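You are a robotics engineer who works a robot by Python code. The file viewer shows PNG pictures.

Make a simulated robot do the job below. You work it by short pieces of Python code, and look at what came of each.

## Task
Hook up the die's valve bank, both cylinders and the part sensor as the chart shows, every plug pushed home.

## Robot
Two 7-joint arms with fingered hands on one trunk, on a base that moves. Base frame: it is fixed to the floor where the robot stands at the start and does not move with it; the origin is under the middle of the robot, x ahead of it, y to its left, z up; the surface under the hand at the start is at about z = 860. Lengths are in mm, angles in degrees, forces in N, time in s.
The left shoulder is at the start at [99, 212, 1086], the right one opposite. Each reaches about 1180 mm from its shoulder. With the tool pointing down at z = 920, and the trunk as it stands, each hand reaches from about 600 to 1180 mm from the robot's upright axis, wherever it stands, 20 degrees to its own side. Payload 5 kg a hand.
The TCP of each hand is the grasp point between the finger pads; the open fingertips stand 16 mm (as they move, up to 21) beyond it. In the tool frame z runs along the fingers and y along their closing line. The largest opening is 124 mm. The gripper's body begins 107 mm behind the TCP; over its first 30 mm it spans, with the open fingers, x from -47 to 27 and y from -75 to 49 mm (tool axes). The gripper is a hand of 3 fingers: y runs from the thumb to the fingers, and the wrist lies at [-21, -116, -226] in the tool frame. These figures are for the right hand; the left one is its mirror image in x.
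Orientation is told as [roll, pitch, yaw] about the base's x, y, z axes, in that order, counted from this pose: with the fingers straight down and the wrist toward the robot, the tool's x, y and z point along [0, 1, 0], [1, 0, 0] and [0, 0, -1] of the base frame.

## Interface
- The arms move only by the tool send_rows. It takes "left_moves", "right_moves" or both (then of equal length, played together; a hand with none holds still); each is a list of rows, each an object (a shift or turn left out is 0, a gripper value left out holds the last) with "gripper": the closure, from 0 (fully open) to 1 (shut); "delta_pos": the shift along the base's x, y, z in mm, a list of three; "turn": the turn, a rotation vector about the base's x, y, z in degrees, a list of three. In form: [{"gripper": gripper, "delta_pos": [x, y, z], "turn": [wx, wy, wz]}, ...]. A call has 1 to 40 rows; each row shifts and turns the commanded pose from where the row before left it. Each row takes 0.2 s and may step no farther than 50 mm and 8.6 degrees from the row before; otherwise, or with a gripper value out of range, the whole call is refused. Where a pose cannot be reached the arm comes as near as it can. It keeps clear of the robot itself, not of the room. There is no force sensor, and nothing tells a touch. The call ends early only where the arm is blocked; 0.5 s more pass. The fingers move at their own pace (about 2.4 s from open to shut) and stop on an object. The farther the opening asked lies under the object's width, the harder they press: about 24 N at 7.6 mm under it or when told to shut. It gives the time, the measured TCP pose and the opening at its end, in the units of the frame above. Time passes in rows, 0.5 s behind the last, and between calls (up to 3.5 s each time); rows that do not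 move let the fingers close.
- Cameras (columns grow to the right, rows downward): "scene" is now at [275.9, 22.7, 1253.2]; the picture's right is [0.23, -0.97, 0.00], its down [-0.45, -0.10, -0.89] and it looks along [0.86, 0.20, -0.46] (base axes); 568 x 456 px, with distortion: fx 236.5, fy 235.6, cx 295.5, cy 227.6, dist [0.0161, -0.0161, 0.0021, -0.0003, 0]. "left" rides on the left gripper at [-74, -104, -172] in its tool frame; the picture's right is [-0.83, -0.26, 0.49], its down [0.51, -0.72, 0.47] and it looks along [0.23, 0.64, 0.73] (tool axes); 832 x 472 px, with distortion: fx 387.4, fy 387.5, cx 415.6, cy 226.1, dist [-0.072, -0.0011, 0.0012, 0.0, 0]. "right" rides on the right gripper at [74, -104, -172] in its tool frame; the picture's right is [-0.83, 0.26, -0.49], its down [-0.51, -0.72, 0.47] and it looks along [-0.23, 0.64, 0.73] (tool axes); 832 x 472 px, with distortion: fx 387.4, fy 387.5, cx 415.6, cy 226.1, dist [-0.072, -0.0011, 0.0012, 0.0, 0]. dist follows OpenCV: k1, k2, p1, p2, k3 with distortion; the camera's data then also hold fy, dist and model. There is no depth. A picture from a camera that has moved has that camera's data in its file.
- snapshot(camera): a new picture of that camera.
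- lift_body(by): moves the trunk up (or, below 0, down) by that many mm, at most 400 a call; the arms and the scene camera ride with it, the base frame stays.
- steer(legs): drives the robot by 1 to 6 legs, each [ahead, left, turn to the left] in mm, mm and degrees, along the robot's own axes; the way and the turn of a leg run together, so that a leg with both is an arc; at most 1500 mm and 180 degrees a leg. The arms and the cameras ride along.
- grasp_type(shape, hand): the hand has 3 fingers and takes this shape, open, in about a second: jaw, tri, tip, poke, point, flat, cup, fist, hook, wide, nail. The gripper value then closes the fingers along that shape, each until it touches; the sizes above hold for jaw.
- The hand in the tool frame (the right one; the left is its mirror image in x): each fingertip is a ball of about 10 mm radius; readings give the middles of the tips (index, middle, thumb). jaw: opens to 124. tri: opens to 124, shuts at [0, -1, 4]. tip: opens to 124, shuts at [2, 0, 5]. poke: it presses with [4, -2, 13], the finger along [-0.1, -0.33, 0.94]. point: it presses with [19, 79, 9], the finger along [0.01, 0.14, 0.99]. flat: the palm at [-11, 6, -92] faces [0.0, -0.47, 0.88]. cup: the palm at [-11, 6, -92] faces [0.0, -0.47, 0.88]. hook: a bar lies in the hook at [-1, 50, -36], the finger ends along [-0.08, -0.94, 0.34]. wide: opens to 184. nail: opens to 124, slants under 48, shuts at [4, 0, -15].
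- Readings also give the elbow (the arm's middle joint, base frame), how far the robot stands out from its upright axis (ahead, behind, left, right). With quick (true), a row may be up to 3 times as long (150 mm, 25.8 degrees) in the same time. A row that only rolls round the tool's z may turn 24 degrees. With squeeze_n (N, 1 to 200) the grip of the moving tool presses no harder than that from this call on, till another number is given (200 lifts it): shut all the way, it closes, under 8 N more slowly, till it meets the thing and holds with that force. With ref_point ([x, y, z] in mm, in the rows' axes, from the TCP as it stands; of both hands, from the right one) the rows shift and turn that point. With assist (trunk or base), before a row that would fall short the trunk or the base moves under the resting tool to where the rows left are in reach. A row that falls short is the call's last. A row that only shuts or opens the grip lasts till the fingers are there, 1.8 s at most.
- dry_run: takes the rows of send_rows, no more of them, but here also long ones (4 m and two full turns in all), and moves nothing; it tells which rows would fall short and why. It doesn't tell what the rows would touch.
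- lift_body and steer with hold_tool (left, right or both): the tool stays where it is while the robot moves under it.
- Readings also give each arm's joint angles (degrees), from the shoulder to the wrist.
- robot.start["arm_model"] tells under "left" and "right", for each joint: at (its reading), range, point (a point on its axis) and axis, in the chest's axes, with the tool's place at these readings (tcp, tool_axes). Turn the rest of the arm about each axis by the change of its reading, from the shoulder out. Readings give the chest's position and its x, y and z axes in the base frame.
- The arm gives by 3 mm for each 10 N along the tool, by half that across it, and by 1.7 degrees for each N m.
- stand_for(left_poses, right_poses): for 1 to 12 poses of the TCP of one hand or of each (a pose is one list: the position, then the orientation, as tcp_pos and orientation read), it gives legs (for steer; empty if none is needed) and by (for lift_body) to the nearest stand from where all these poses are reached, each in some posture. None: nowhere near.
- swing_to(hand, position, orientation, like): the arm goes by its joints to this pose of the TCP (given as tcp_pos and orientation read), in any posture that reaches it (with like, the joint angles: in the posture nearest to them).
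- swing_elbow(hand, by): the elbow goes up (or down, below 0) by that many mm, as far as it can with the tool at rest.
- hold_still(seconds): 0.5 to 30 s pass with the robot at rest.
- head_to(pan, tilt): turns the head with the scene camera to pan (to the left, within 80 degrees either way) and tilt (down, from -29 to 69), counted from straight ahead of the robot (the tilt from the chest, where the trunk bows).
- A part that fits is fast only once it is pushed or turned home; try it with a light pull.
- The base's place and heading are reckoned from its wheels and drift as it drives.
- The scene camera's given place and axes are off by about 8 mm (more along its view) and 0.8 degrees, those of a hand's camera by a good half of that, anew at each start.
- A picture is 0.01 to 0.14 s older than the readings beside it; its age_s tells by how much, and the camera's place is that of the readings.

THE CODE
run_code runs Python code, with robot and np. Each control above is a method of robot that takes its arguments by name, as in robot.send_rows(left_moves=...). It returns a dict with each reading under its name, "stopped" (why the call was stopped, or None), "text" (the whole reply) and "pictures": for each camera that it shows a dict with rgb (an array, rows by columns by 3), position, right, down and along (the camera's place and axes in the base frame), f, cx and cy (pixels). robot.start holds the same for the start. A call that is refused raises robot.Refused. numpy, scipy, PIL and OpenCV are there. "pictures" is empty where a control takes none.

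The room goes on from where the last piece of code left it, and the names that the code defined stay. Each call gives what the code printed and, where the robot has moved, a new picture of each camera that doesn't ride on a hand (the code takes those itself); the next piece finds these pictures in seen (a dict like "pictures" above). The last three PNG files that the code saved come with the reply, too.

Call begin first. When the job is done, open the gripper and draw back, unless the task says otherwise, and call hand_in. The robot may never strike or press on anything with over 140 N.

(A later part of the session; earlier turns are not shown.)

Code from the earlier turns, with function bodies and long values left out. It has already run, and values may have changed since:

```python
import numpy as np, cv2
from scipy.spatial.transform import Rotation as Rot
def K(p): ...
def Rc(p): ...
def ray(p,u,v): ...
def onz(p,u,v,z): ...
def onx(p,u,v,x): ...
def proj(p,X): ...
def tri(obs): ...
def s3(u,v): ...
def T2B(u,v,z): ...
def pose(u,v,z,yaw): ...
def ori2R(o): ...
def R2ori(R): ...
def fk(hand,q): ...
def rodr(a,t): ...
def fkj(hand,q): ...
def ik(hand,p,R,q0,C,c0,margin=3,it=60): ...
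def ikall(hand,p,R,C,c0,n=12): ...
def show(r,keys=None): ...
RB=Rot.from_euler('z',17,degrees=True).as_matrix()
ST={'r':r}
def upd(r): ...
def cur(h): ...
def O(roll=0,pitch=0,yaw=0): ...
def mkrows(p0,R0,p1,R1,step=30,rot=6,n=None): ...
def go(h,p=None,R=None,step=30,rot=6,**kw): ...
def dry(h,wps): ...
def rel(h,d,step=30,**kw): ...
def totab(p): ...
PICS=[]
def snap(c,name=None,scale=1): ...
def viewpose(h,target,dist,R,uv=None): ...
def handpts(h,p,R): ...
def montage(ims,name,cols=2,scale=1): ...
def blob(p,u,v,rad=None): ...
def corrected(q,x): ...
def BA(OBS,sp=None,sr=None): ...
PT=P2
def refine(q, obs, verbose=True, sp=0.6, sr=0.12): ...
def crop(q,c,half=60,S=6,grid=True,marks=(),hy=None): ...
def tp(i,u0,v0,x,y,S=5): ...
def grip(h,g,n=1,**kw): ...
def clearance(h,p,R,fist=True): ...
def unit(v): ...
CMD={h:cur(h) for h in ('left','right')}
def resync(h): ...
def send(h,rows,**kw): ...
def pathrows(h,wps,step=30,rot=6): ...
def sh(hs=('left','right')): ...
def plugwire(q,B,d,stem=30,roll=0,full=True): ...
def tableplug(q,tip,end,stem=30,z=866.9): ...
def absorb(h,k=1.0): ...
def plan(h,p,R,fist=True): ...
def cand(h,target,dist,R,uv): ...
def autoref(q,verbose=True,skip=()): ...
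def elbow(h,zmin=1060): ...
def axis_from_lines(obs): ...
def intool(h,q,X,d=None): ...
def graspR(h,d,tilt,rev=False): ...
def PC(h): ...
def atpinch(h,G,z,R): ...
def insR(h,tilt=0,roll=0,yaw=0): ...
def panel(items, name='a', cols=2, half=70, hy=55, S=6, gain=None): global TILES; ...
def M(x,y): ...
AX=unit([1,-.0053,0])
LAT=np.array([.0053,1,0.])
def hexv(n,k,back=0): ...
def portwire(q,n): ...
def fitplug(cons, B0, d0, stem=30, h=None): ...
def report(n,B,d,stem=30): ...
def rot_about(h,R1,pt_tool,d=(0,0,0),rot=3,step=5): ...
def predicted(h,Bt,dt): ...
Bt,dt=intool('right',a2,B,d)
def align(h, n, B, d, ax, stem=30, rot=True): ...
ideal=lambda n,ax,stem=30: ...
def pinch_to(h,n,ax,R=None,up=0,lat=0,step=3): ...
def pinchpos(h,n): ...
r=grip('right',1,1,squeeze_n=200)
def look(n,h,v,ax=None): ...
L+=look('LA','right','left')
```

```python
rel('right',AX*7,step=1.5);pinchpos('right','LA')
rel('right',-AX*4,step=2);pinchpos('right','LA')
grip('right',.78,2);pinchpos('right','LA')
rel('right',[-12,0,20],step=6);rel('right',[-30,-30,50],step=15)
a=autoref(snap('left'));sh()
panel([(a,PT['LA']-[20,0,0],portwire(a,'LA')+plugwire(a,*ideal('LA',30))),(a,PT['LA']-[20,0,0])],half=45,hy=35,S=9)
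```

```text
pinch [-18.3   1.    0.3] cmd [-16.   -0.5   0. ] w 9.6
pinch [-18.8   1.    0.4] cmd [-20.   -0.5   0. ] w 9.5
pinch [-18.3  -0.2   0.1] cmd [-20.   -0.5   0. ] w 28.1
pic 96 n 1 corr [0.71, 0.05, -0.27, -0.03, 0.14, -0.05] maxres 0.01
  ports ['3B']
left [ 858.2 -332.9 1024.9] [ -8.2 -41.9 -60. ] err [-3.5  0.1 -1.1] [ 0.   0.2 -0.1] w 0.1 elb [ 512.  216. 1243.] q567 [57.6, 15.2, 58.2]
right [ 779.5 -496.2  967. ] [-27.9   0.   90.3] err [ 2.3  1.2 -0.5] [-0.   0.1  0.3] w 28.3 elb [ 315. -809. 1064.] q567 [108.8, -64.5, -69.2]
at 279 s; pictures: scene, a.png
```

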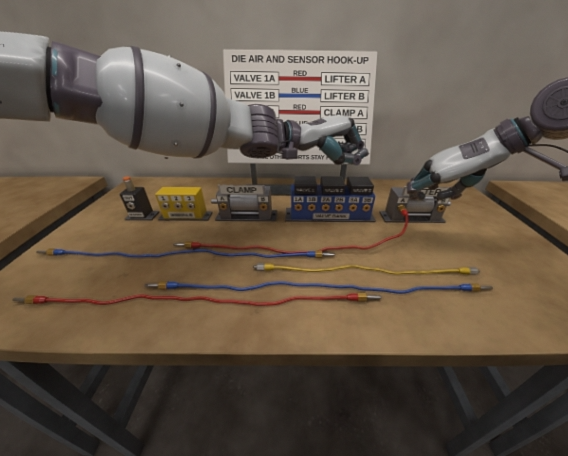

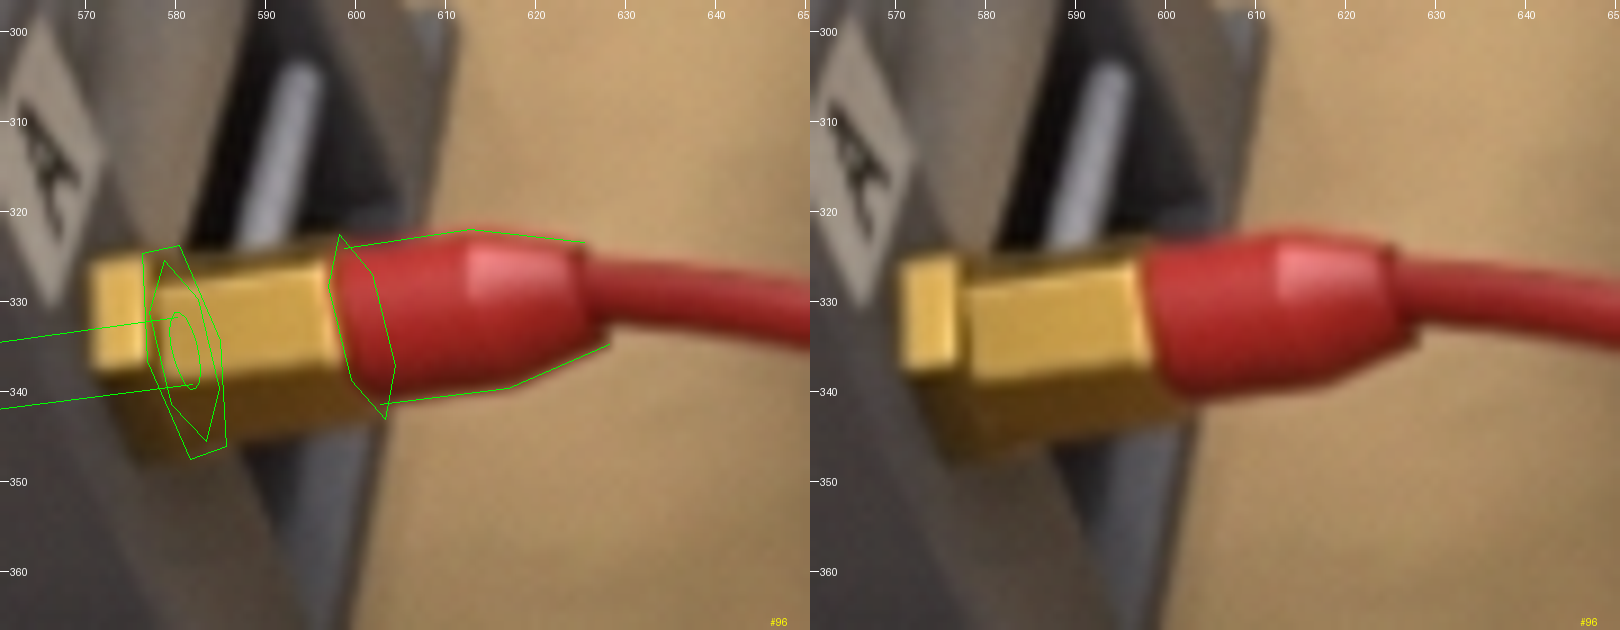

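```python
absorb('left',.7);absorb('right',.6)
go('left',[760,-100,1050],O(0,-30,-35));go('left',[700,150,1030],O(0,-10,0))
go('right',[730,-420,975],O(-10,0,50));go('right',[690,-290,960],O(0,0,0));sh()
b=autoref(snap('right','b',1.5))
panel([(b,[690,-240,867])],half=80,hy=55,cols=1)
```

```text
left [ 699.7  151.5 1030.7] [  0.1 -10.    0.1] err [-0.3  1.5  0.7] [0.1 0.  0.1] w 0.1 elb [ 252.  489. 1152.] q567 [67.6, -70.7, 55.1]
right [ 689.8 -290.8  961.1] [ 0.4 -0.3  0. ] err [-0.2 -0.8  1.1] [ 0.4 -0.3  0. ] w 28.3 elb [ 436. -725. 1097.] q567 [62.4, -90.1, 72.8]
pic 97 n 4 corr [0.55, -0.86, -0.56, 0.26, 0.11, 0.06] maxres 0.03
  ports ['1A', '1B', '2A', '2B']
at 288 s; pictures: scene, b.png, a.png
```

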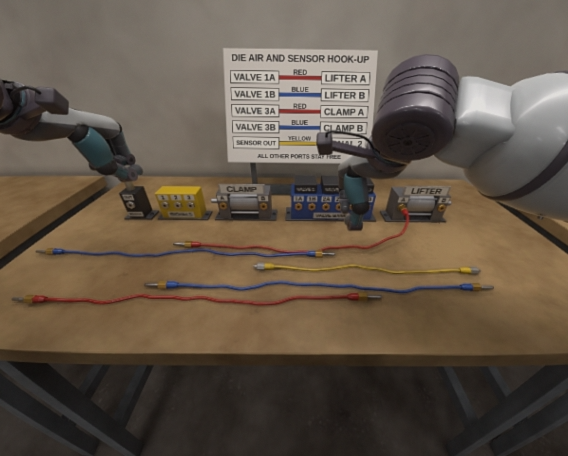

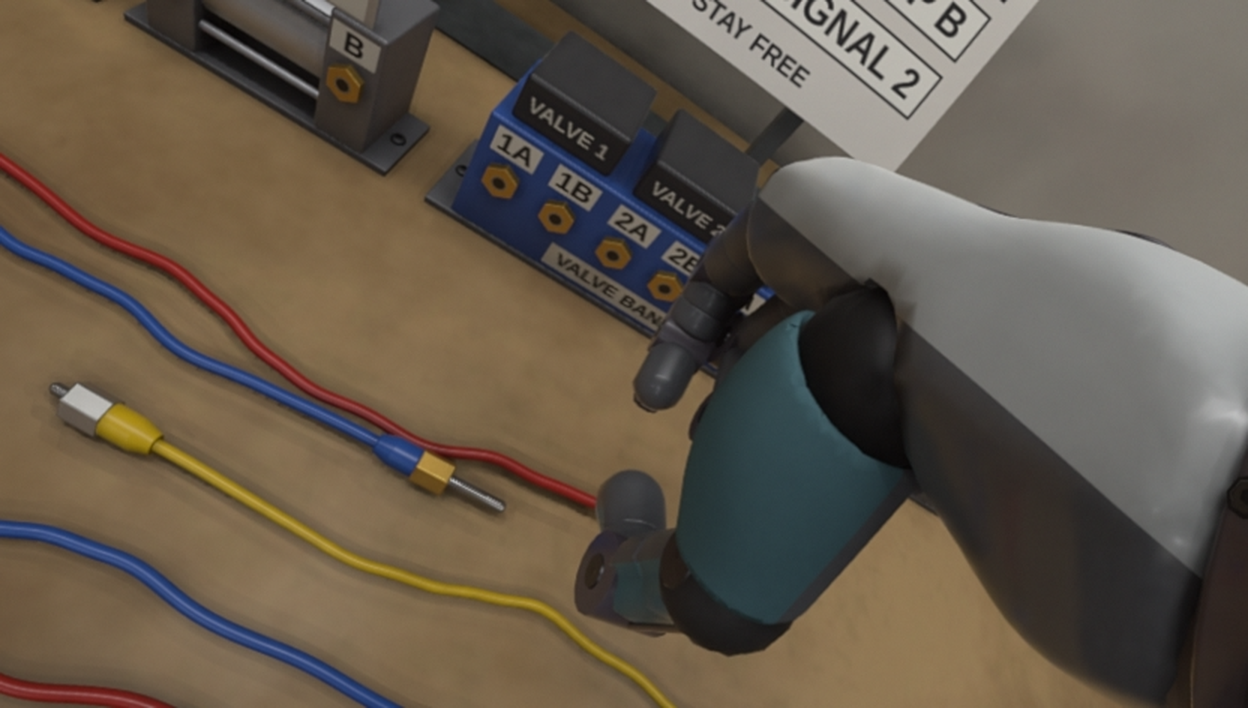

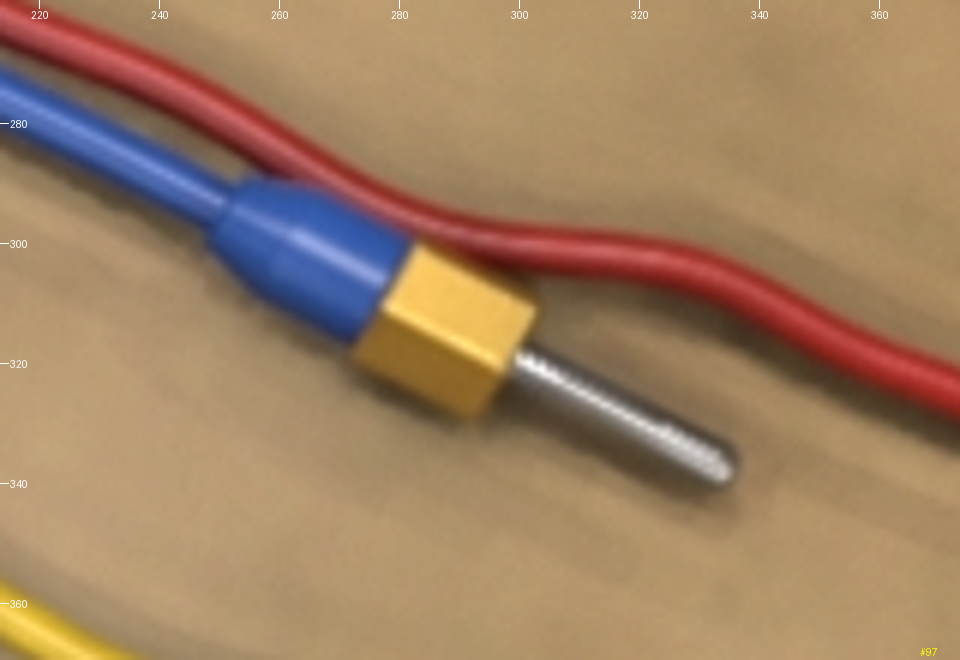

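```python
print([onz(b,u/1.5,v/1.5,863) for u,v in [(490,457),(590,502),(330,398),(530,605),(660,695)]])
upd(robot.grasp_type(shape='poke',hand='right'));r=grip('right',1,2,squeeze_n=200);print(r['right_fingertips'],r['right_gripper_width'])
go('right',[687,-305,905],O(0,0,0));sh('right')
b=autoref(snap('right','b'))
```

```text
[array([ 709.5, -258.1,  863. ]), array([ 712.7, -315. ,  863. ]), array([ 698.5, -180.2,  863. ]), array([ 654.4, -303.1,  863. ]), array([ 640.8, -378.4,  863. ])]
[[3.6, 0.5, 4.5], [-13.5, -4.1, -57.4], [8.8, -4.6, -49.9]] 0.4
right [ 686.7 -305.3  904.6] [ 0.3 -0.2 -0.1] err [-0.3 -0.3 -0.4] [ 0.3 -0.2 -0.1] w 0.4 elb [ 419. -741. 1070.] q567 [57.5, -86.4, 73.5]
pic 98 n 4 corr [0.04, -0.19, -0.28, 0.07, 0.01, -0.03] maxres 0.04
  ports ['1A', '1B', '2A', '2B']
at 292 s; pictures: scene, b.png
```

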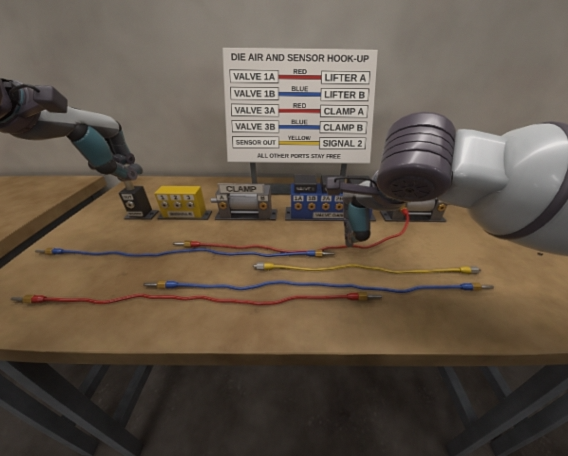

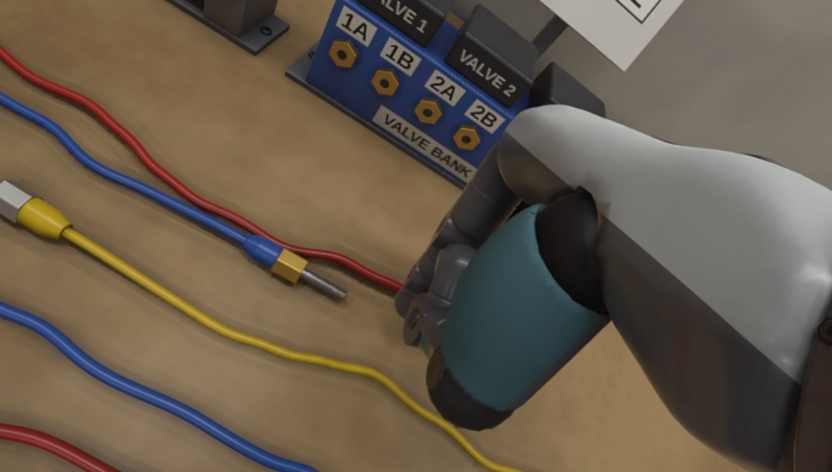

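```python
go('right',[687,-303,877.5],step=7);sh('right')
send('right',pathrows('right',[([720,-300,877.5],None),([750,-245,877.5],None),([760,-215,877.5],None)],step=8));sh('right')
send('right',pathrows('right',[([748,-215,880],None),([735,-225,920],None),([690,-290,960],None)],step=15))
upd(robot.grasp_type(shape='nail',hand='right'));grip('right',.8)
b=autoref(snap('right','b',1.5))
panel([(b,[690,-240,867])],half=80,hy=55,cols=1)
```

```text
right [ 687.7 -303.6  878.4] [ 0.3 -0.2 -0.1] err [ 0.7 -0.6  0.9] [ 0.3 -0.2 -0.1] w 0.4 elb [ 420. -737. 1058.] q567 [54.5, -85.3, 74.3]
right [ 761.  -214.8  877.1] [-0.  -0.1 -0. ] err [ 1.   0.2 -0.4] [-0.  -0.1 -0. ] w 0.4 elb [ 497. -650. 1059.] q567 [53.3, -85.6, 74.4]
pic 99 n 5 corr [-0.11, 0.34, 0.33, -0.13, 0.02, 0.0] maxres 0.04
  ports ['1A', '1B', '2A', '2B', 'CB']
at 303 s; pictures: scene, b.png, a.png
```

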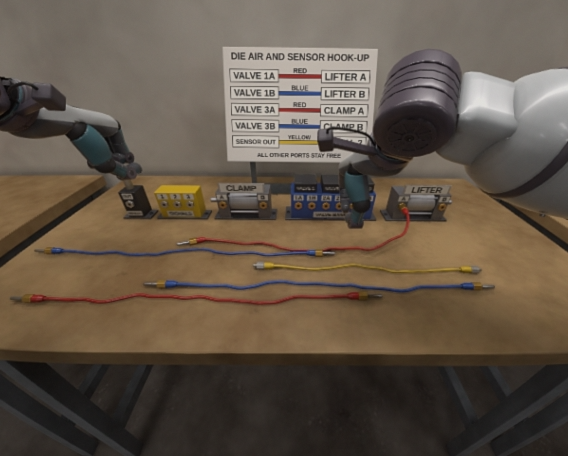

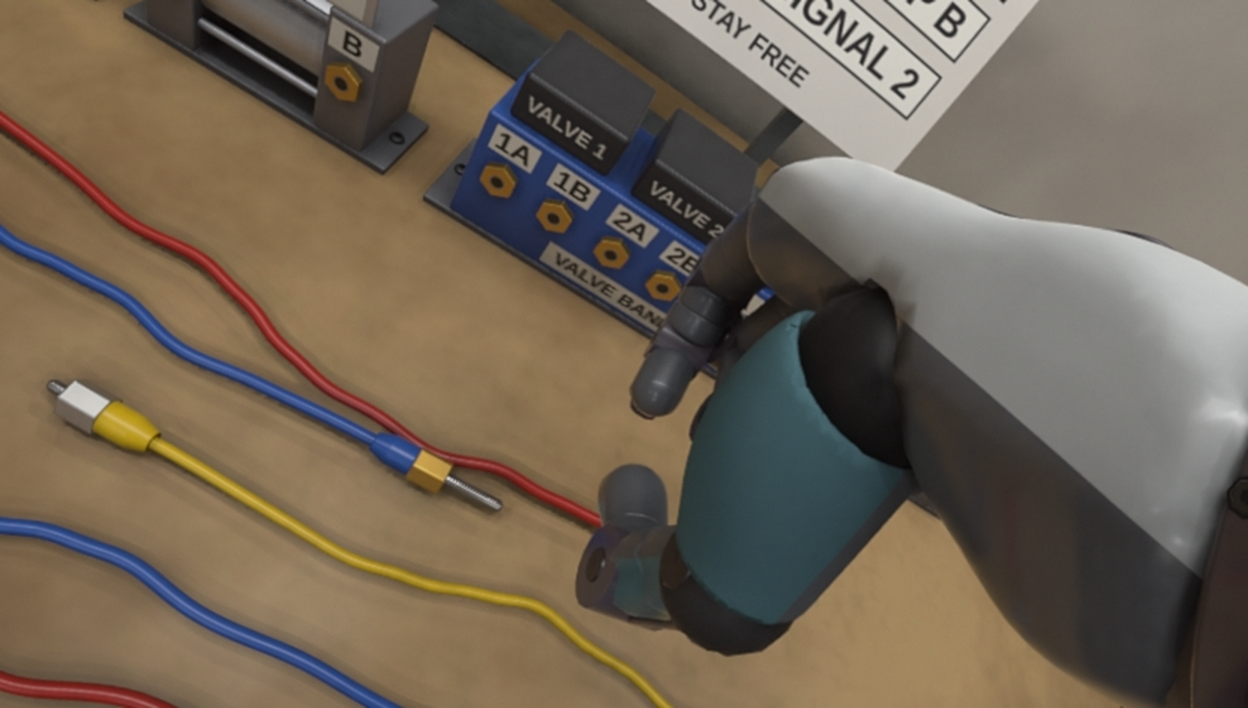

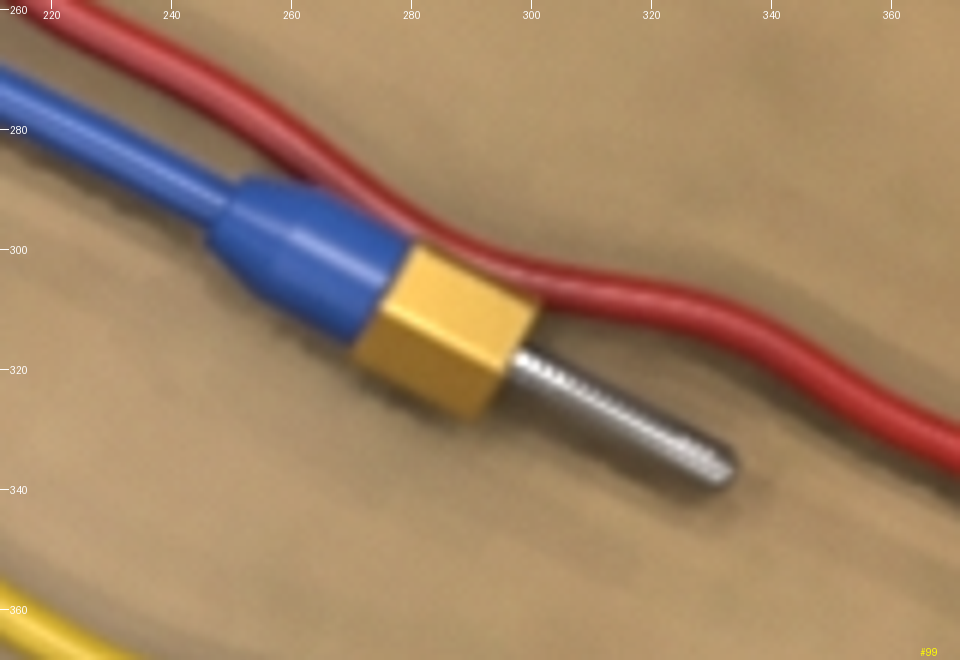

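```python
go('right',[700,-420,1010],O(0,-10,0));upd(robot.grasp_type(shape='fist',hand='right'))
upd(robot.grasp_type(shape='nail',hand='left'));r=grip('left',.8,squeeze_n=200);print(r['left_fingertips'],r['left_gripper_width'])
go('left',[725,185,960],O(0,0,0));sh()
a=autoref(snap('left','b',1.5))
s=totab(seen['scene']);X=onz(s,192,242,867);print(X)
panel([(a,X)],half=80,hy=55,cols=1)
```

```text
[[-4.8, 21.8, -14.8], [14.0, -4.5, -57.6], [-2.8, -22.8, -17.6]] 25.4
left [725.2 186.6 960.8] [-0.1  0.2  0. ] err [0.2 1.6 0.8] [-0.1  0.2  0. ] w 25.4 elb [ 269.  483. 1139.] q567 [72.6, -69.1, 47.3]
right [ 700.2 -420.7 1011.1] [ -0.1 -10.1   0.1] err [ 0.2 -0.7  1.1] [-0.1 -0.1  0.1] w 0.2 elb [ 323. -807. 1100.] q567 [59.9, -80.7, 61.0]
pic 100 n 5 corr [0.86, 0.35, 0.81, -0.13, 0.06, 0.07] maxres 0.06
  ports ['CA', 'CB', 'S1', 'S2', 'S3']
[736.7  83.8 867. ]
at 311 s; pictures: scene, b.png, a.png
```

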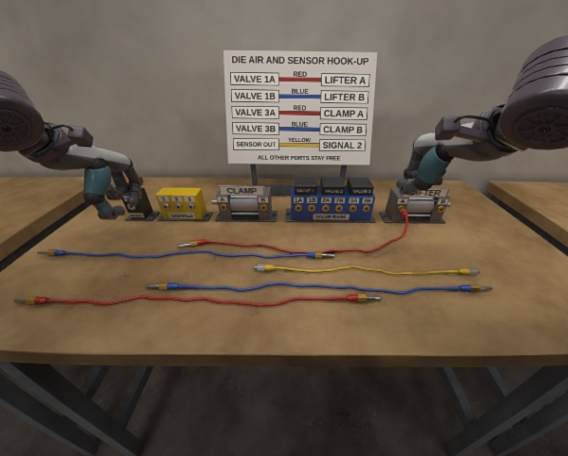

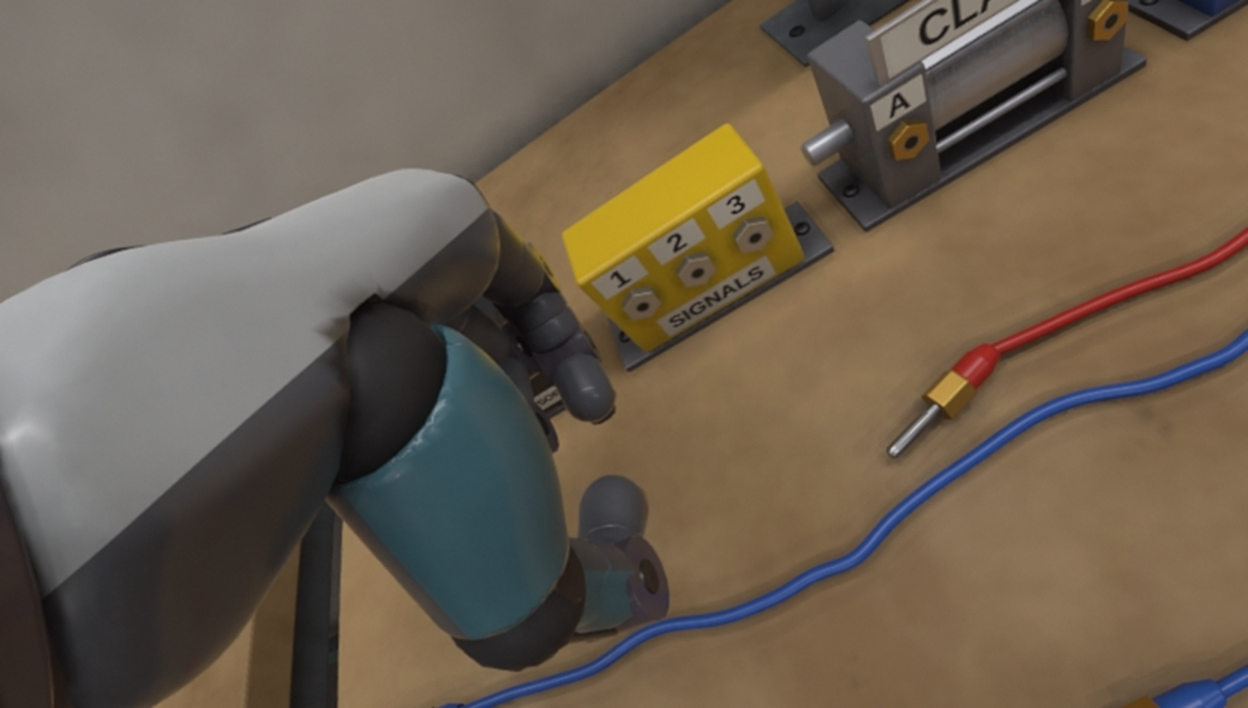

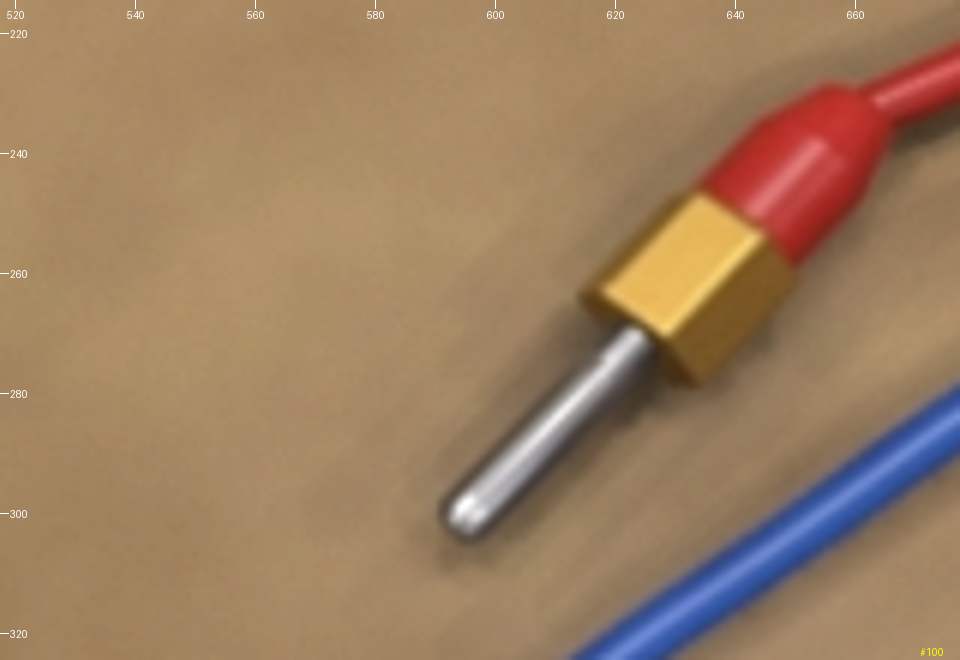

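```python
def pick_approach(h,B,d,s=-22,tilt=10,roll=0,stem=30):
    Rg=graspR(h,d,tilt)
    if roll:
        Rg=Rot.from_rotvec(unit([d[0],d[1],0])*roll*(-1 if h=='right' else 1)*-1,degrees=True).as_matrix()@Rg
    G=B+s*d
    go(h,atpinch(h,G,935,Rg),Rg);absorb(h,.4)
    go(h,atpinch(h,G,890,Rg),Rg,step=12);absorb(h,.3);go(h,atpinch(h,G,886,Rg),Rg);sh(h)
    q=autoref(snap(h),False)
    return G,Rg,q
def pick_close(h,G,Rg,z=869.5,lift=40,sq=15):
    go(h,atpinch(h,G,874,Rg),Rg,step=5);go(h,atpinch(h,G,z,Rg),Rg,step=2);sh(h)
    r=grip(h,1,2,squeeze_n=5);w1=r[h+'_gripper_width'];r=grip(h,1,1,squeeze_n=sq);w2=r[h+'_gripper_width']
    q1=refine(snap(h),[])
    r=rel(h,[0,0,lift],step=7);print('widths',w1,w2,r[h+'_gripper_width'],r[h+'_fingertips']);sh(h)
    q2=refine(snap(h),[])
    return q1,q2
def OWN(h): return (425,295) if h=='right' else (406,295)
B,d=tableplug(a,(593.3,302.5),(660.5,233))
G,Rg,q0=pick_approach('left',B,d)
panel([(q0,OWN('left'),plugwire(q0,B,d))],cols=1)
```

```text
B [727.4  70.3 866.9] dir 108.2 len 64.8
left [732.8  55.9 871. ] [10.  -0.2 18.2] err [-0.4 -0.  -0.1] [ 0.1 -0.2 -0. ] w 25.4 elb [ 418.  389. 1157.] q567 [57.5, -87.9, 84.7]
at 314 s; pictures: scene, a.png
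```

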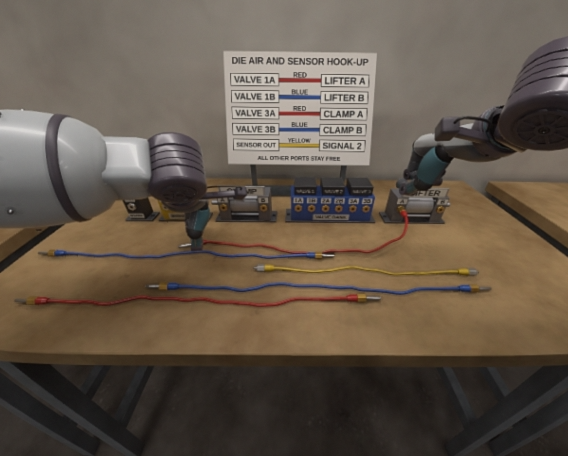

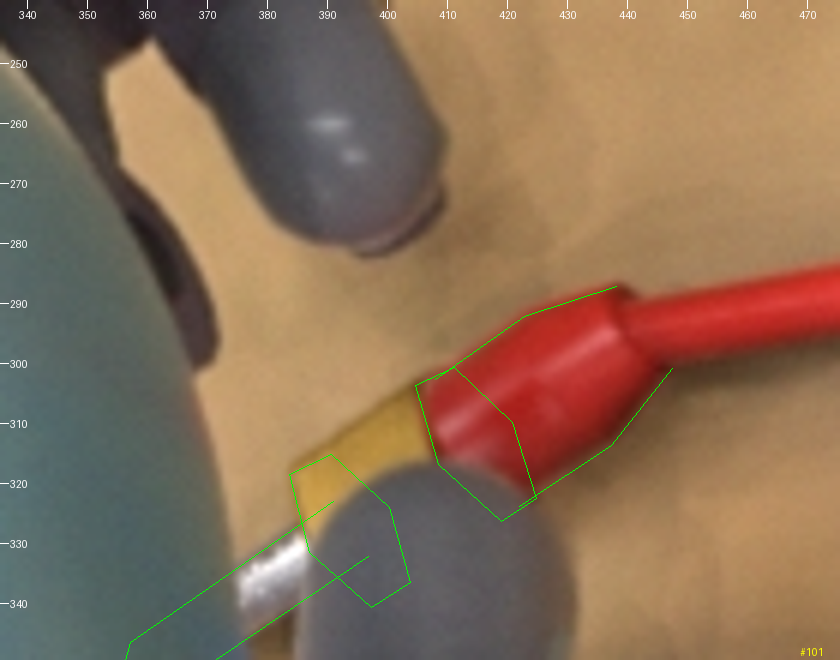

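```python
q1,q2=pick_close('left',G,Rg)
panel([(q1,OWN('left')),(q2,OWN('left'))],hy=45)
Rin=insR('left',-9)
dry('left',[([740,0,940],O(5,0,-20)),([750,-100,930],O(0,0,-60)),([765,-191,900],Rin)])
```

```text
left [734.   55.4 856.4] [10.  -0.1 18.2] err [ 0.8 -0.5  1.8] [ 0.  -0.1 -0. ] w 25.7 elb [ 421.  388. 1154.] q567 [57.2, -86.8, 85.5]
widths 7.1 7.2 3.7 [[-6.2, 8.9, -12.9], [13.6, -3.3, -71.0], [-2.8, -20.1, -15.9]]
left [733.   57.9 894.9] [10.1 -0.1 18.2] err [-0.2  2.   0.3] [ 0.1 -0.1 -0. ] w 3.7 elb [ 416.  390. 1172.] q567 [60.2, -88.5, 83.5]
every row is in reach
left fingertips at the last pose, as now bent (base frame): [[787.0, 31.0, 914.0], [810.0, 51.0, 968.0], [781.0, 60.0, 916.0]]
at 321 s; pictures: scene, a.png
```

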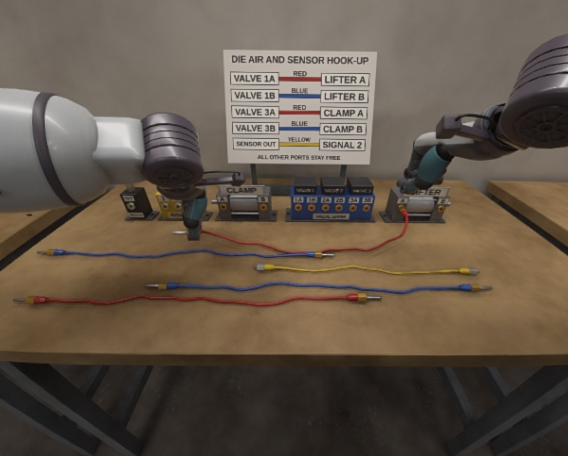

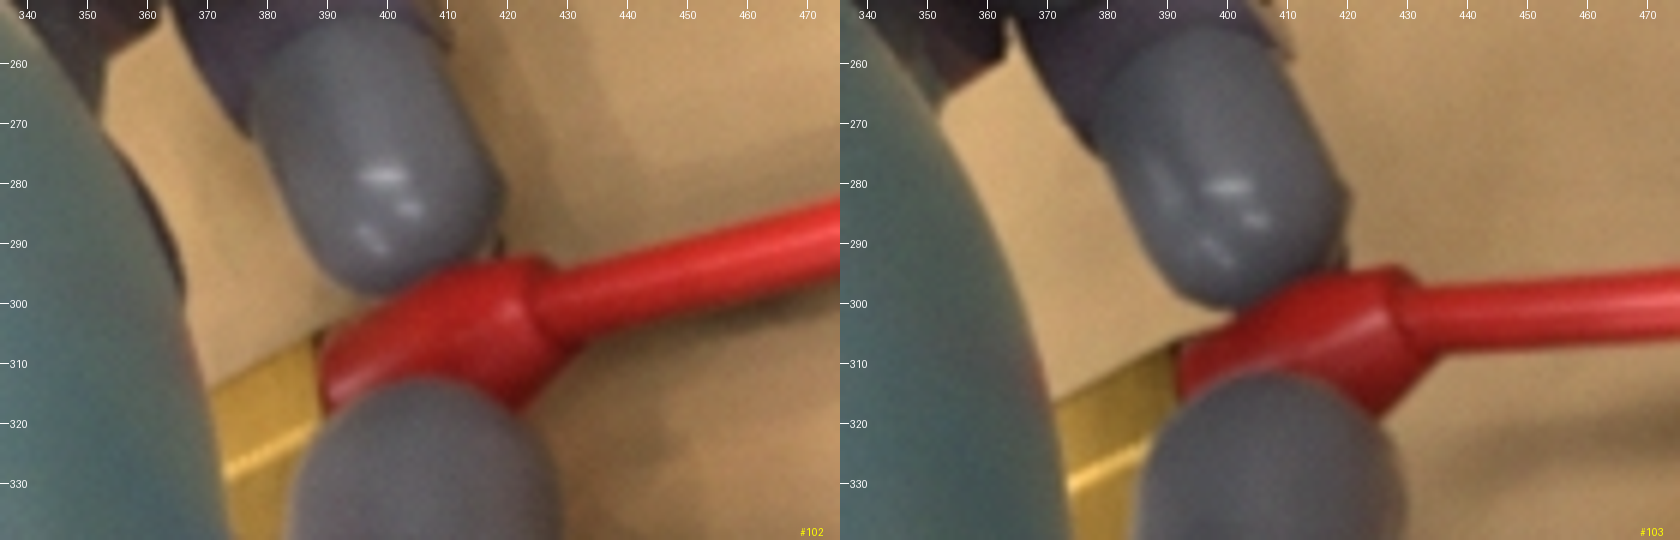

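```python
go('right',[700,-520,1020],O(0,-20,0))
send('left',pathrows('left',[([735,30,950],O(5,0,0)),([740,-70,960],O(0,0,-45)),([745,-190,940],O(0,0,-88)),([763,-196,900],Rin)],step=12,rot=4));sh();print(ST['r']['left_fingertips'])
b=refine(snap('left','b',1.5),[])
def mirror(o): return O(-o[0],o[1],-o[2])
def viewcand(v,n,o,dist,uv,dz=0):
    T=PT[n]-AX*23+[0,0,dz]
    if v=='right': return cand(v,T,dist,mirror(o),(831-uv[0],uv[1]))
    return cand(v,T,dist,O(*o),uv)
REAR=((12,-44,-11),290,(620,300));SIDE=((-8,-42,-60),345,(620,330))
pr=viewcand('right','1A',*REAR);ps=viewcand('right','1A',*SIDE)
```

```text
left [ 763.4 -195.4  899. ] [ -8.8  -0.  -90.1] err [ 0.4  0.6 -1. ] [-0.  -0.2 -0.1] w 2.4 elb [ 527.  252. 1096.] q567 [120.3, -68.6, -38.6]
right [ 698.  -521.7 1021.2] [  0.1 -20.    0.2] err [-2.  -1.7  1.2] [0.1 0.  0.2] w 0.2 elb [ 209. -850. 1094.] q567 [55.8, -65.3, 55.1]
[[-6.2, 8.9, -12.9], [13.6, -2.9, -72.3], [-2.2, -19.5, -15.7]]
[-12. -44.  11.] tcp [ 749.7 -282.3 1005.3] az/el [ 4.4 27.2] clr [130.6  92.1 205.8] ik 0 [ 422. -736. 1055.]
[  8. -42.  60.] tcp [ 865.1 -324.1 1026.4] az/el [73.2 31.6] clr [153.5  43.5  97.3] ik 0 [ 407. -743. 1008.]
at 329 s; pictures: scene, b.png
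```

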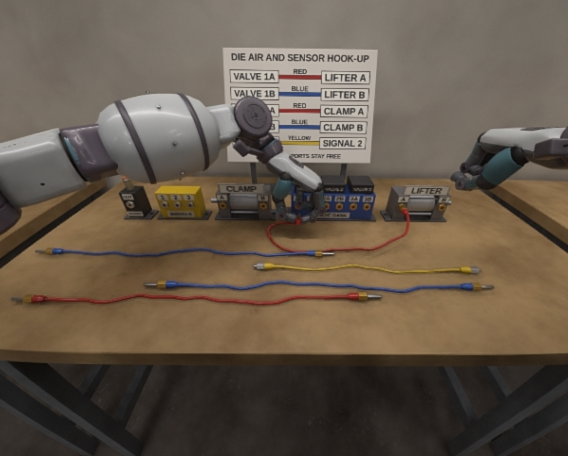

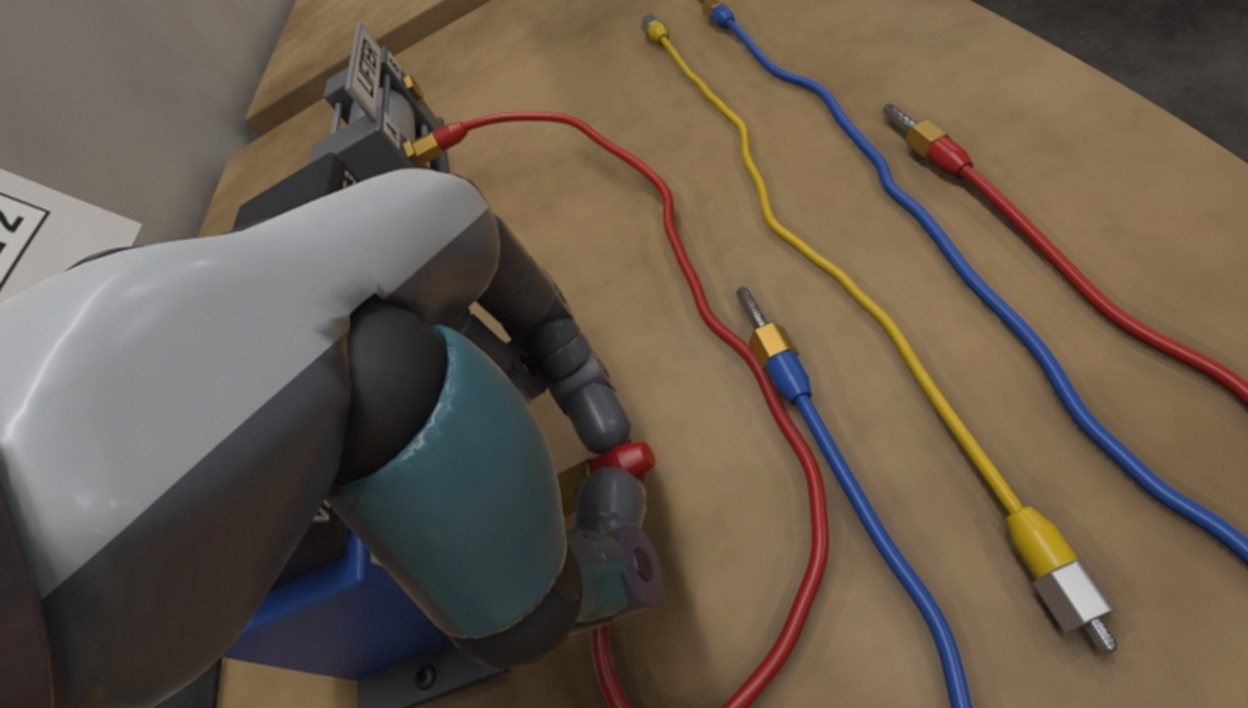

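```python
def toview(v,pose,via=True):
    p,R=pose
    assert clearance(v,p,R).min()>12
    p0,R0=CMD[v]
    if via:
        sg=1 if v=='left' else -1
        mid=(p0+p)/2;mid[2]=max(p0[2],p[2])+10;mid[0]=min(mid[0],800);mid[1]+=sg*25
        Rm=Rot.from_rotvec(.5*Rot.from_matrix(R@R0.T).as_rotvec()).as_matrix()@R0
        send(v,pathrows(v,[(mid,Rm),(p,R)]))
    else: go(v,p,R)
    elbow(v);upd(robot.hold_still(seconds=.5))
    return autoref(snap(v))
elbow('right',1120)
a1=toview('right',ps);sh()
a2=toview('right',pr);sh()
Bt,dt=np.array([18,-5.5,-11.]),unit([.986,0,-.165])
B,d=predicted('left',Bt,dt);report('1A',B,d)
Tc=PT['1A']-[38,0,0]
panel([(q,Tc,plugwire(q,B,d)+portwire(q,'1A')) for q in (a1,a2)]+[(q,Tc) for q in (a1,a2)])
```

```text
pic 105 n 3 corr [-0.11, -0.07, 0.03, 0.01, 0.26, 0.11] maxres 0.08
  ports ['1B', '2A', '2B']
left [ 764.  -195.7  899.5] [ -8.9   0.  -90.2] err [ 1.   0.3 -0.5] [-0.  -0.1 -0.2] w 1.2 elb [ 528.  253. 1100.] q567 [120.0, -68.4, -39.1]
right [ 864.7 -325.5 1026. ] [  8.1 -41.9  60. ] err [-0.4 -1.4 -0.4] [-0.   0.1  0.1] w 0.2 elb [ 403. -754. 1059.] q567 [147.9, -39.5, -57.9]
STOPPED stopped in row 1 (right hand): the arm was blocked; the commanded pose is now the measured one
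Traceback (most recent call last):
  File "code62", line 16, in <module>
    a2=toview('right',pr);sh()
  File "code62", line 10, in toview
    send(v,pathrows(v,[(mid,Rm),(p,R)]))
    ~~~~^^^^^^^^^^^^^^^^^^^^^^^^^^^^^^^^
  File "code24", line 13, in send
    print('STOPPED',r['stopped']);resync(h);raise RuntimeError(r['stopped'])
                                            ^^^^^^^^^^^^^^^^^^^^^^^^^^^^^^^^
RuntimeError: stopped in row 1 (right hand): the arm was blocked; the commanded pose is now the measured one
at 337 s; pictures: scene
```

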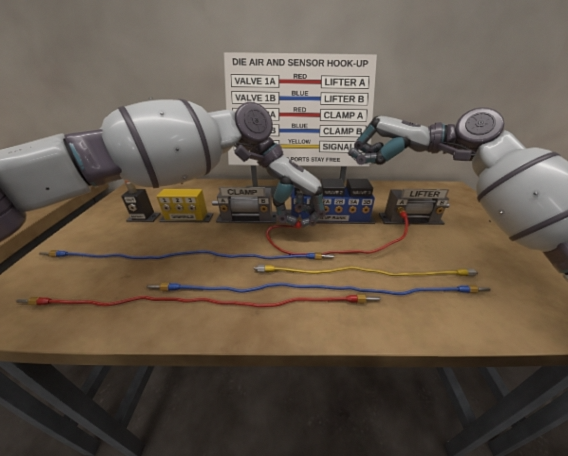

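```python
print(ST['r']['text']);sh()
panel([(PICS[105],PT['1A']-[38,0,0],portwire(PICS[105],'1A')),(refine(snap('left'),[]),OWN('left'))])
```

```text
clock: 337.3
left_tcp_pos: [787.6, 37.0, 900.5]
left_orientation: [-8.9, 0.0, -73.2]
left_gripper_width: 1.2
left_shape: nail
left_fingertips: [[-6.1, 7.3, -12.7], [13.6, -2.9, -72.3], [-1.0, -19.1, -15.5]]
left_joint angles: [126.6, 30.6, -87.7, 83.7, 120.0, -68.4, -39.1]
left_elbow: [430.4, 396.5, 1099.7]
right_tcp_pos: [921.9, -60.6, 1029.0]
right_orientation: [8.1, -41.9, 77.0]
right_gripper_width: 0.2
right_shape: fist
right_fingertips: [[8.5, -6.2, -69.6], [-14.9, -9.6, -70.0], [26.9, 20.1, -22.6]]
right_joint angles: [93.8, 43.0, -34.5, 86.4, 114.0, -55.9, -39.2]
right_elbow: [605.2, -542.2, 923.1]
right joints allow a turn about the tool's z of: [200.0, -140.0]
trunk travel left (down, up): [-281.0, 282.0]
robot x, y, heading: [48.0, -165.4, 17.0]
stands out: [899.0, 297.0, 507.0, 617.0]
chest position: [125.3, -141.6, 1103.3]
chest axes: [[0.7756, 0.2357, -0.5856], [-0.291, 0.9567, -0.0004], [0.5602, 0.1707, 0.8106]]
head pan, tilt: [0.0, 35.0]
stopped in row 1 (right hand): the arm was blocked; the commanded pose is now the measured one
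left [ 764.  -194.9  900.5] [ -8.9   0.  -90.2] err [1.  1.1 0.5] [-0.  -0.1 -0.2] w 1.2 elb [ 528.  253. 1100.] q567 [120.0, -68.4, -39.1]
right [ 863.9 -327.5 1029. ] [  8.1 -41.9  60. ] err [0. 0. 0.] [0. 0. 0.] w 0.2 elb [ 420. -695.  923.] q567 [114.0, -55.9, -39.2]
at 337 s; pictures: a.png
```

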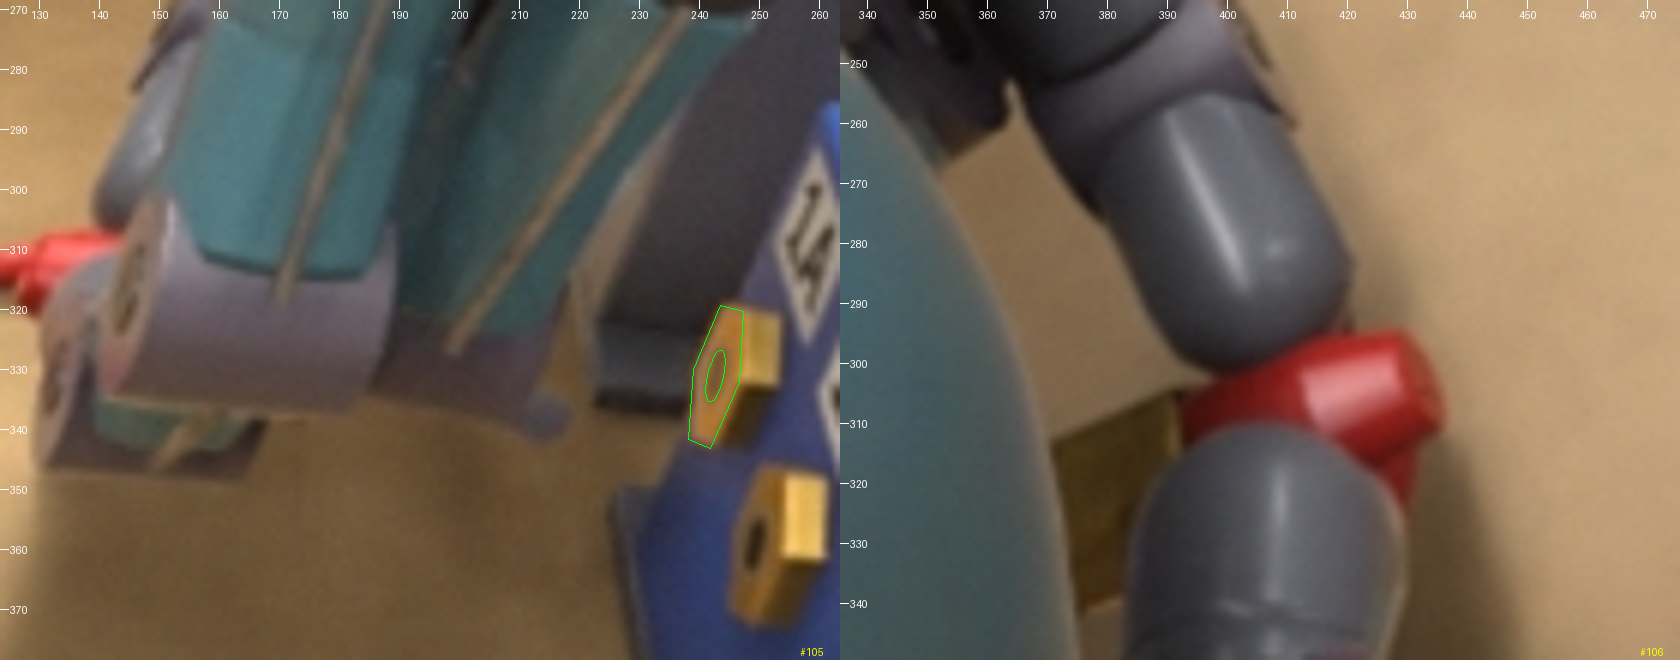

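```python
upd(robot.swing_elbow(hand='right',by=130.));sh()
r=upd(robot.lift_body(by=110.,hold_tool='both'));print(r['stopped'],r['chest position'],r['chest axes'],r['trunk travel left (down, up)']);sh()
panel([(refine(snap('left'),[]),OWN('left')),(autoref(snap('right')),PT['1A']-[38,0,0])])
```

```text
left [ 762.6 -194.9  899.3] [ -8.9   0.  -90.2] err [-0.4  1.1 -0.7] [-0.  -0.1 -0.2] w 1.2 elb [ 524.  255. 1099.] q567 [120.0, -68.3, -39.1]
right [ 865.3 -327.9 1029. ] [  8.1 -41.9  59.9] err [ 1.4 -0.4  0. ] [-0.   0.  -0.1] w 0.2 elb [ 398. -752. 1051.] q567 [145.5, -40.4, -56.3]
None [107.7, -146.3, 1206.4] [[0.8264, 0.2512, -0.5039], [-0.2908, 0.9568, 0.0], [0.4821, 0.1465, 0.8638]] [-391.0, 172.0]
left [ 762.7 -194.7  899. ] [ -9.   -0.1 -90.2] err [-0.3  1.3 -1. ] [-0.1  0.  -0.2] w 1.2 elb [ 516.  236. 1158.] q567 [118.6, -63.5, -45.5]
right [ 865.  -327.4 1028.7] [  8.1 -41.9  59.9] err [ 1.1  0.1 -0.3] [-0.   0.  -0.1] w 0.2 elb [ 388. -740. 1110.] q567 [149.6, -39.7, -67.8]
pic 108 n 3 corr [-0.79, 0.54, 0.22, -0.25, 0.12, 0.05] maxres 0.1
  ports ['1B', '2A', '2B']
at 342 s; pictures: scene, a.png
```

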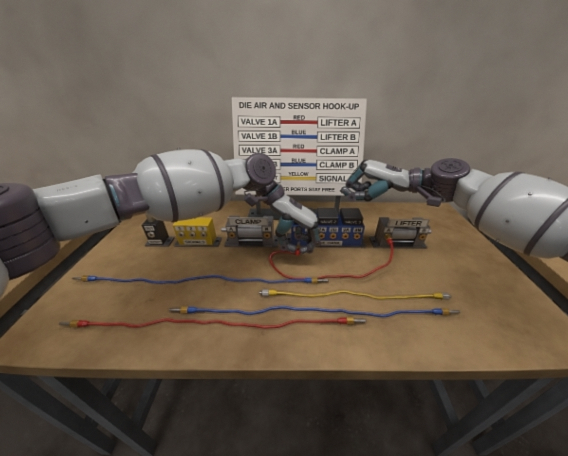

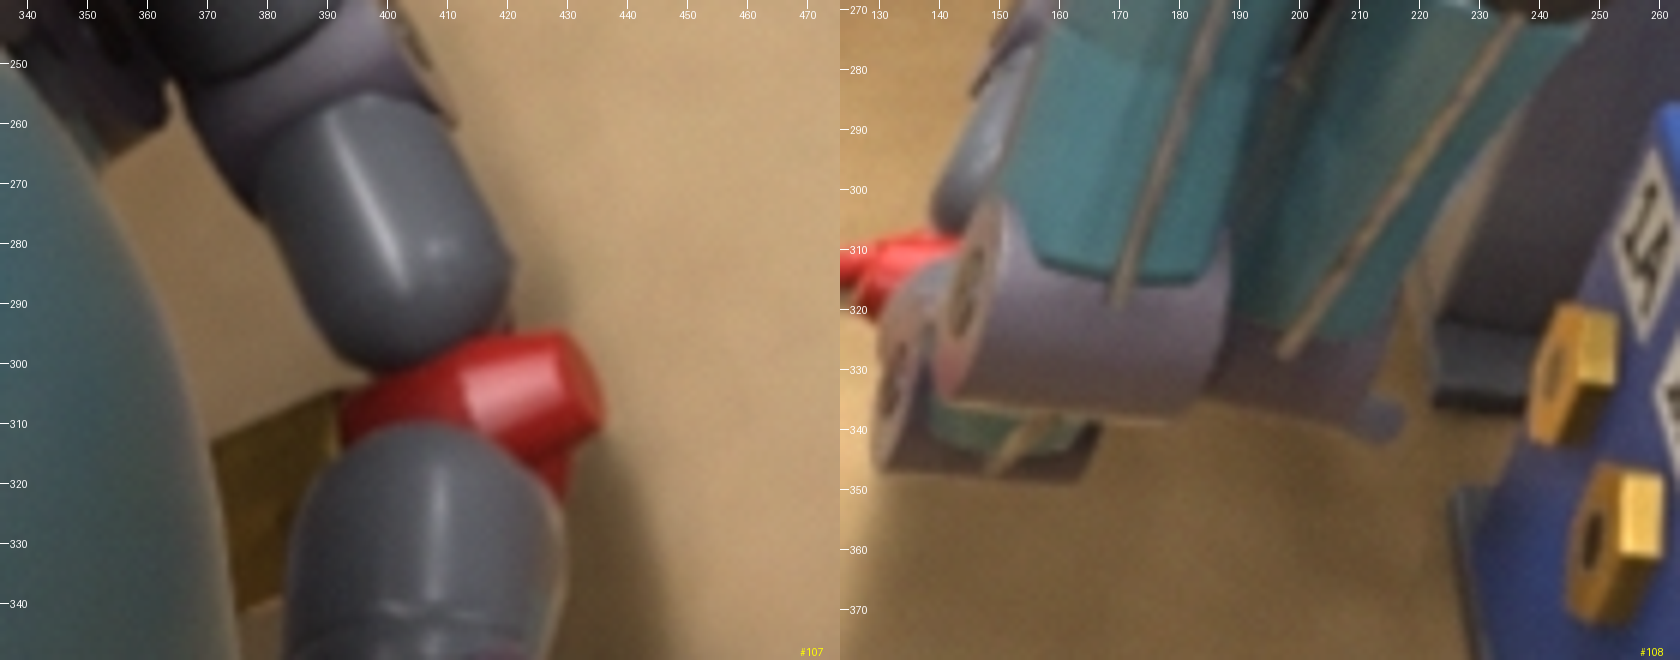

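```python
def safe(h,wps,step=30,rot=6,chunk=3,verbose=False):
    rows=pathrows(h,wps,step,rot);zs=[]
    for i in range(0,len(rows),chunk):
        r=send(h,rows[i:i+chunk]);e=RB.T@np.array(r[h+'_elbow']);zs.append(int(e[2]))
        if e[2]<1010 and e[0]>350: upd(robot.swing_elbow(hand=h,by=float(1060-e[2])))
    if verbose or min(zs)<1010:print('elbow z',zs)
def toview(v,pose,via=True):
    p,R=pose
    assert clearance(v,p,R).min()>12
    p0,R0=CMD[v];wps=[(p,R)]
    if via:
        sg=1 if v=='left' else -1
        mid=(p0+p)/2;mid[2]=max(p0[2],p[2])+10;mid[0]=min(mid[0],800);mid[1]+=sg*25
        Rm=Rot.from_rotvec(.5*Rot.from_matrix(R@R0.T).as_rotvec()).as_matrix()@R0
        wps=[(mid,Rm)]+wps
    safe(v,wps,verbose=True);upd(robot.hold_still(seconds=.5))
    return autoref(snap(v))
a1=PICS[108]
a2=toview('right',pr);sh()
Bt,dt=np.array([18,-5.5,-11.]),unit([.986,0,-.165])
B,d=predicted('left',Bt,dt);report('1A',B,d)
Tc=PT['1A']-[34,0,0]
panel([(q,Tc,plugwire(q,B,d)+portwire(q,'1A')) for q in (a1,a2)]+[(q,Tc) for q in (a1,a2)])
```

```text
elbow z [1149, 1335, 1377, 1369]
pic 109 n 4 corr [0.76, -0.24, -0.72, 0.06, 0.01, -0.02] maxres 0.04
  ports ['2A', '2B', '3A', 'CA']
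left [ 762.7 -195.7  901. ] [ -8.9  -0.1 -90.2] err [-0.3  0.3  1. ] [-0.1 -0.1 -0.2] w 1.2 elb [ 515.  236. 1156.] q567 [118.6, -63.6, -45.3]
right [ 778.  -307.  1018.7] [ -7.6 -43.8  24.1] err [ 28.4 -24.7  13.4] [ 3.   1.2 16.1] w 0.2 elb [ 386. -707. 1372.] q567 [164.3, 53.0, -54.4]
tip-port: ax -18.1 lat 0.33 up 0.18 | yaw 0.1 pitch 0.6
at 348 s; pictures: scene, a.png
```

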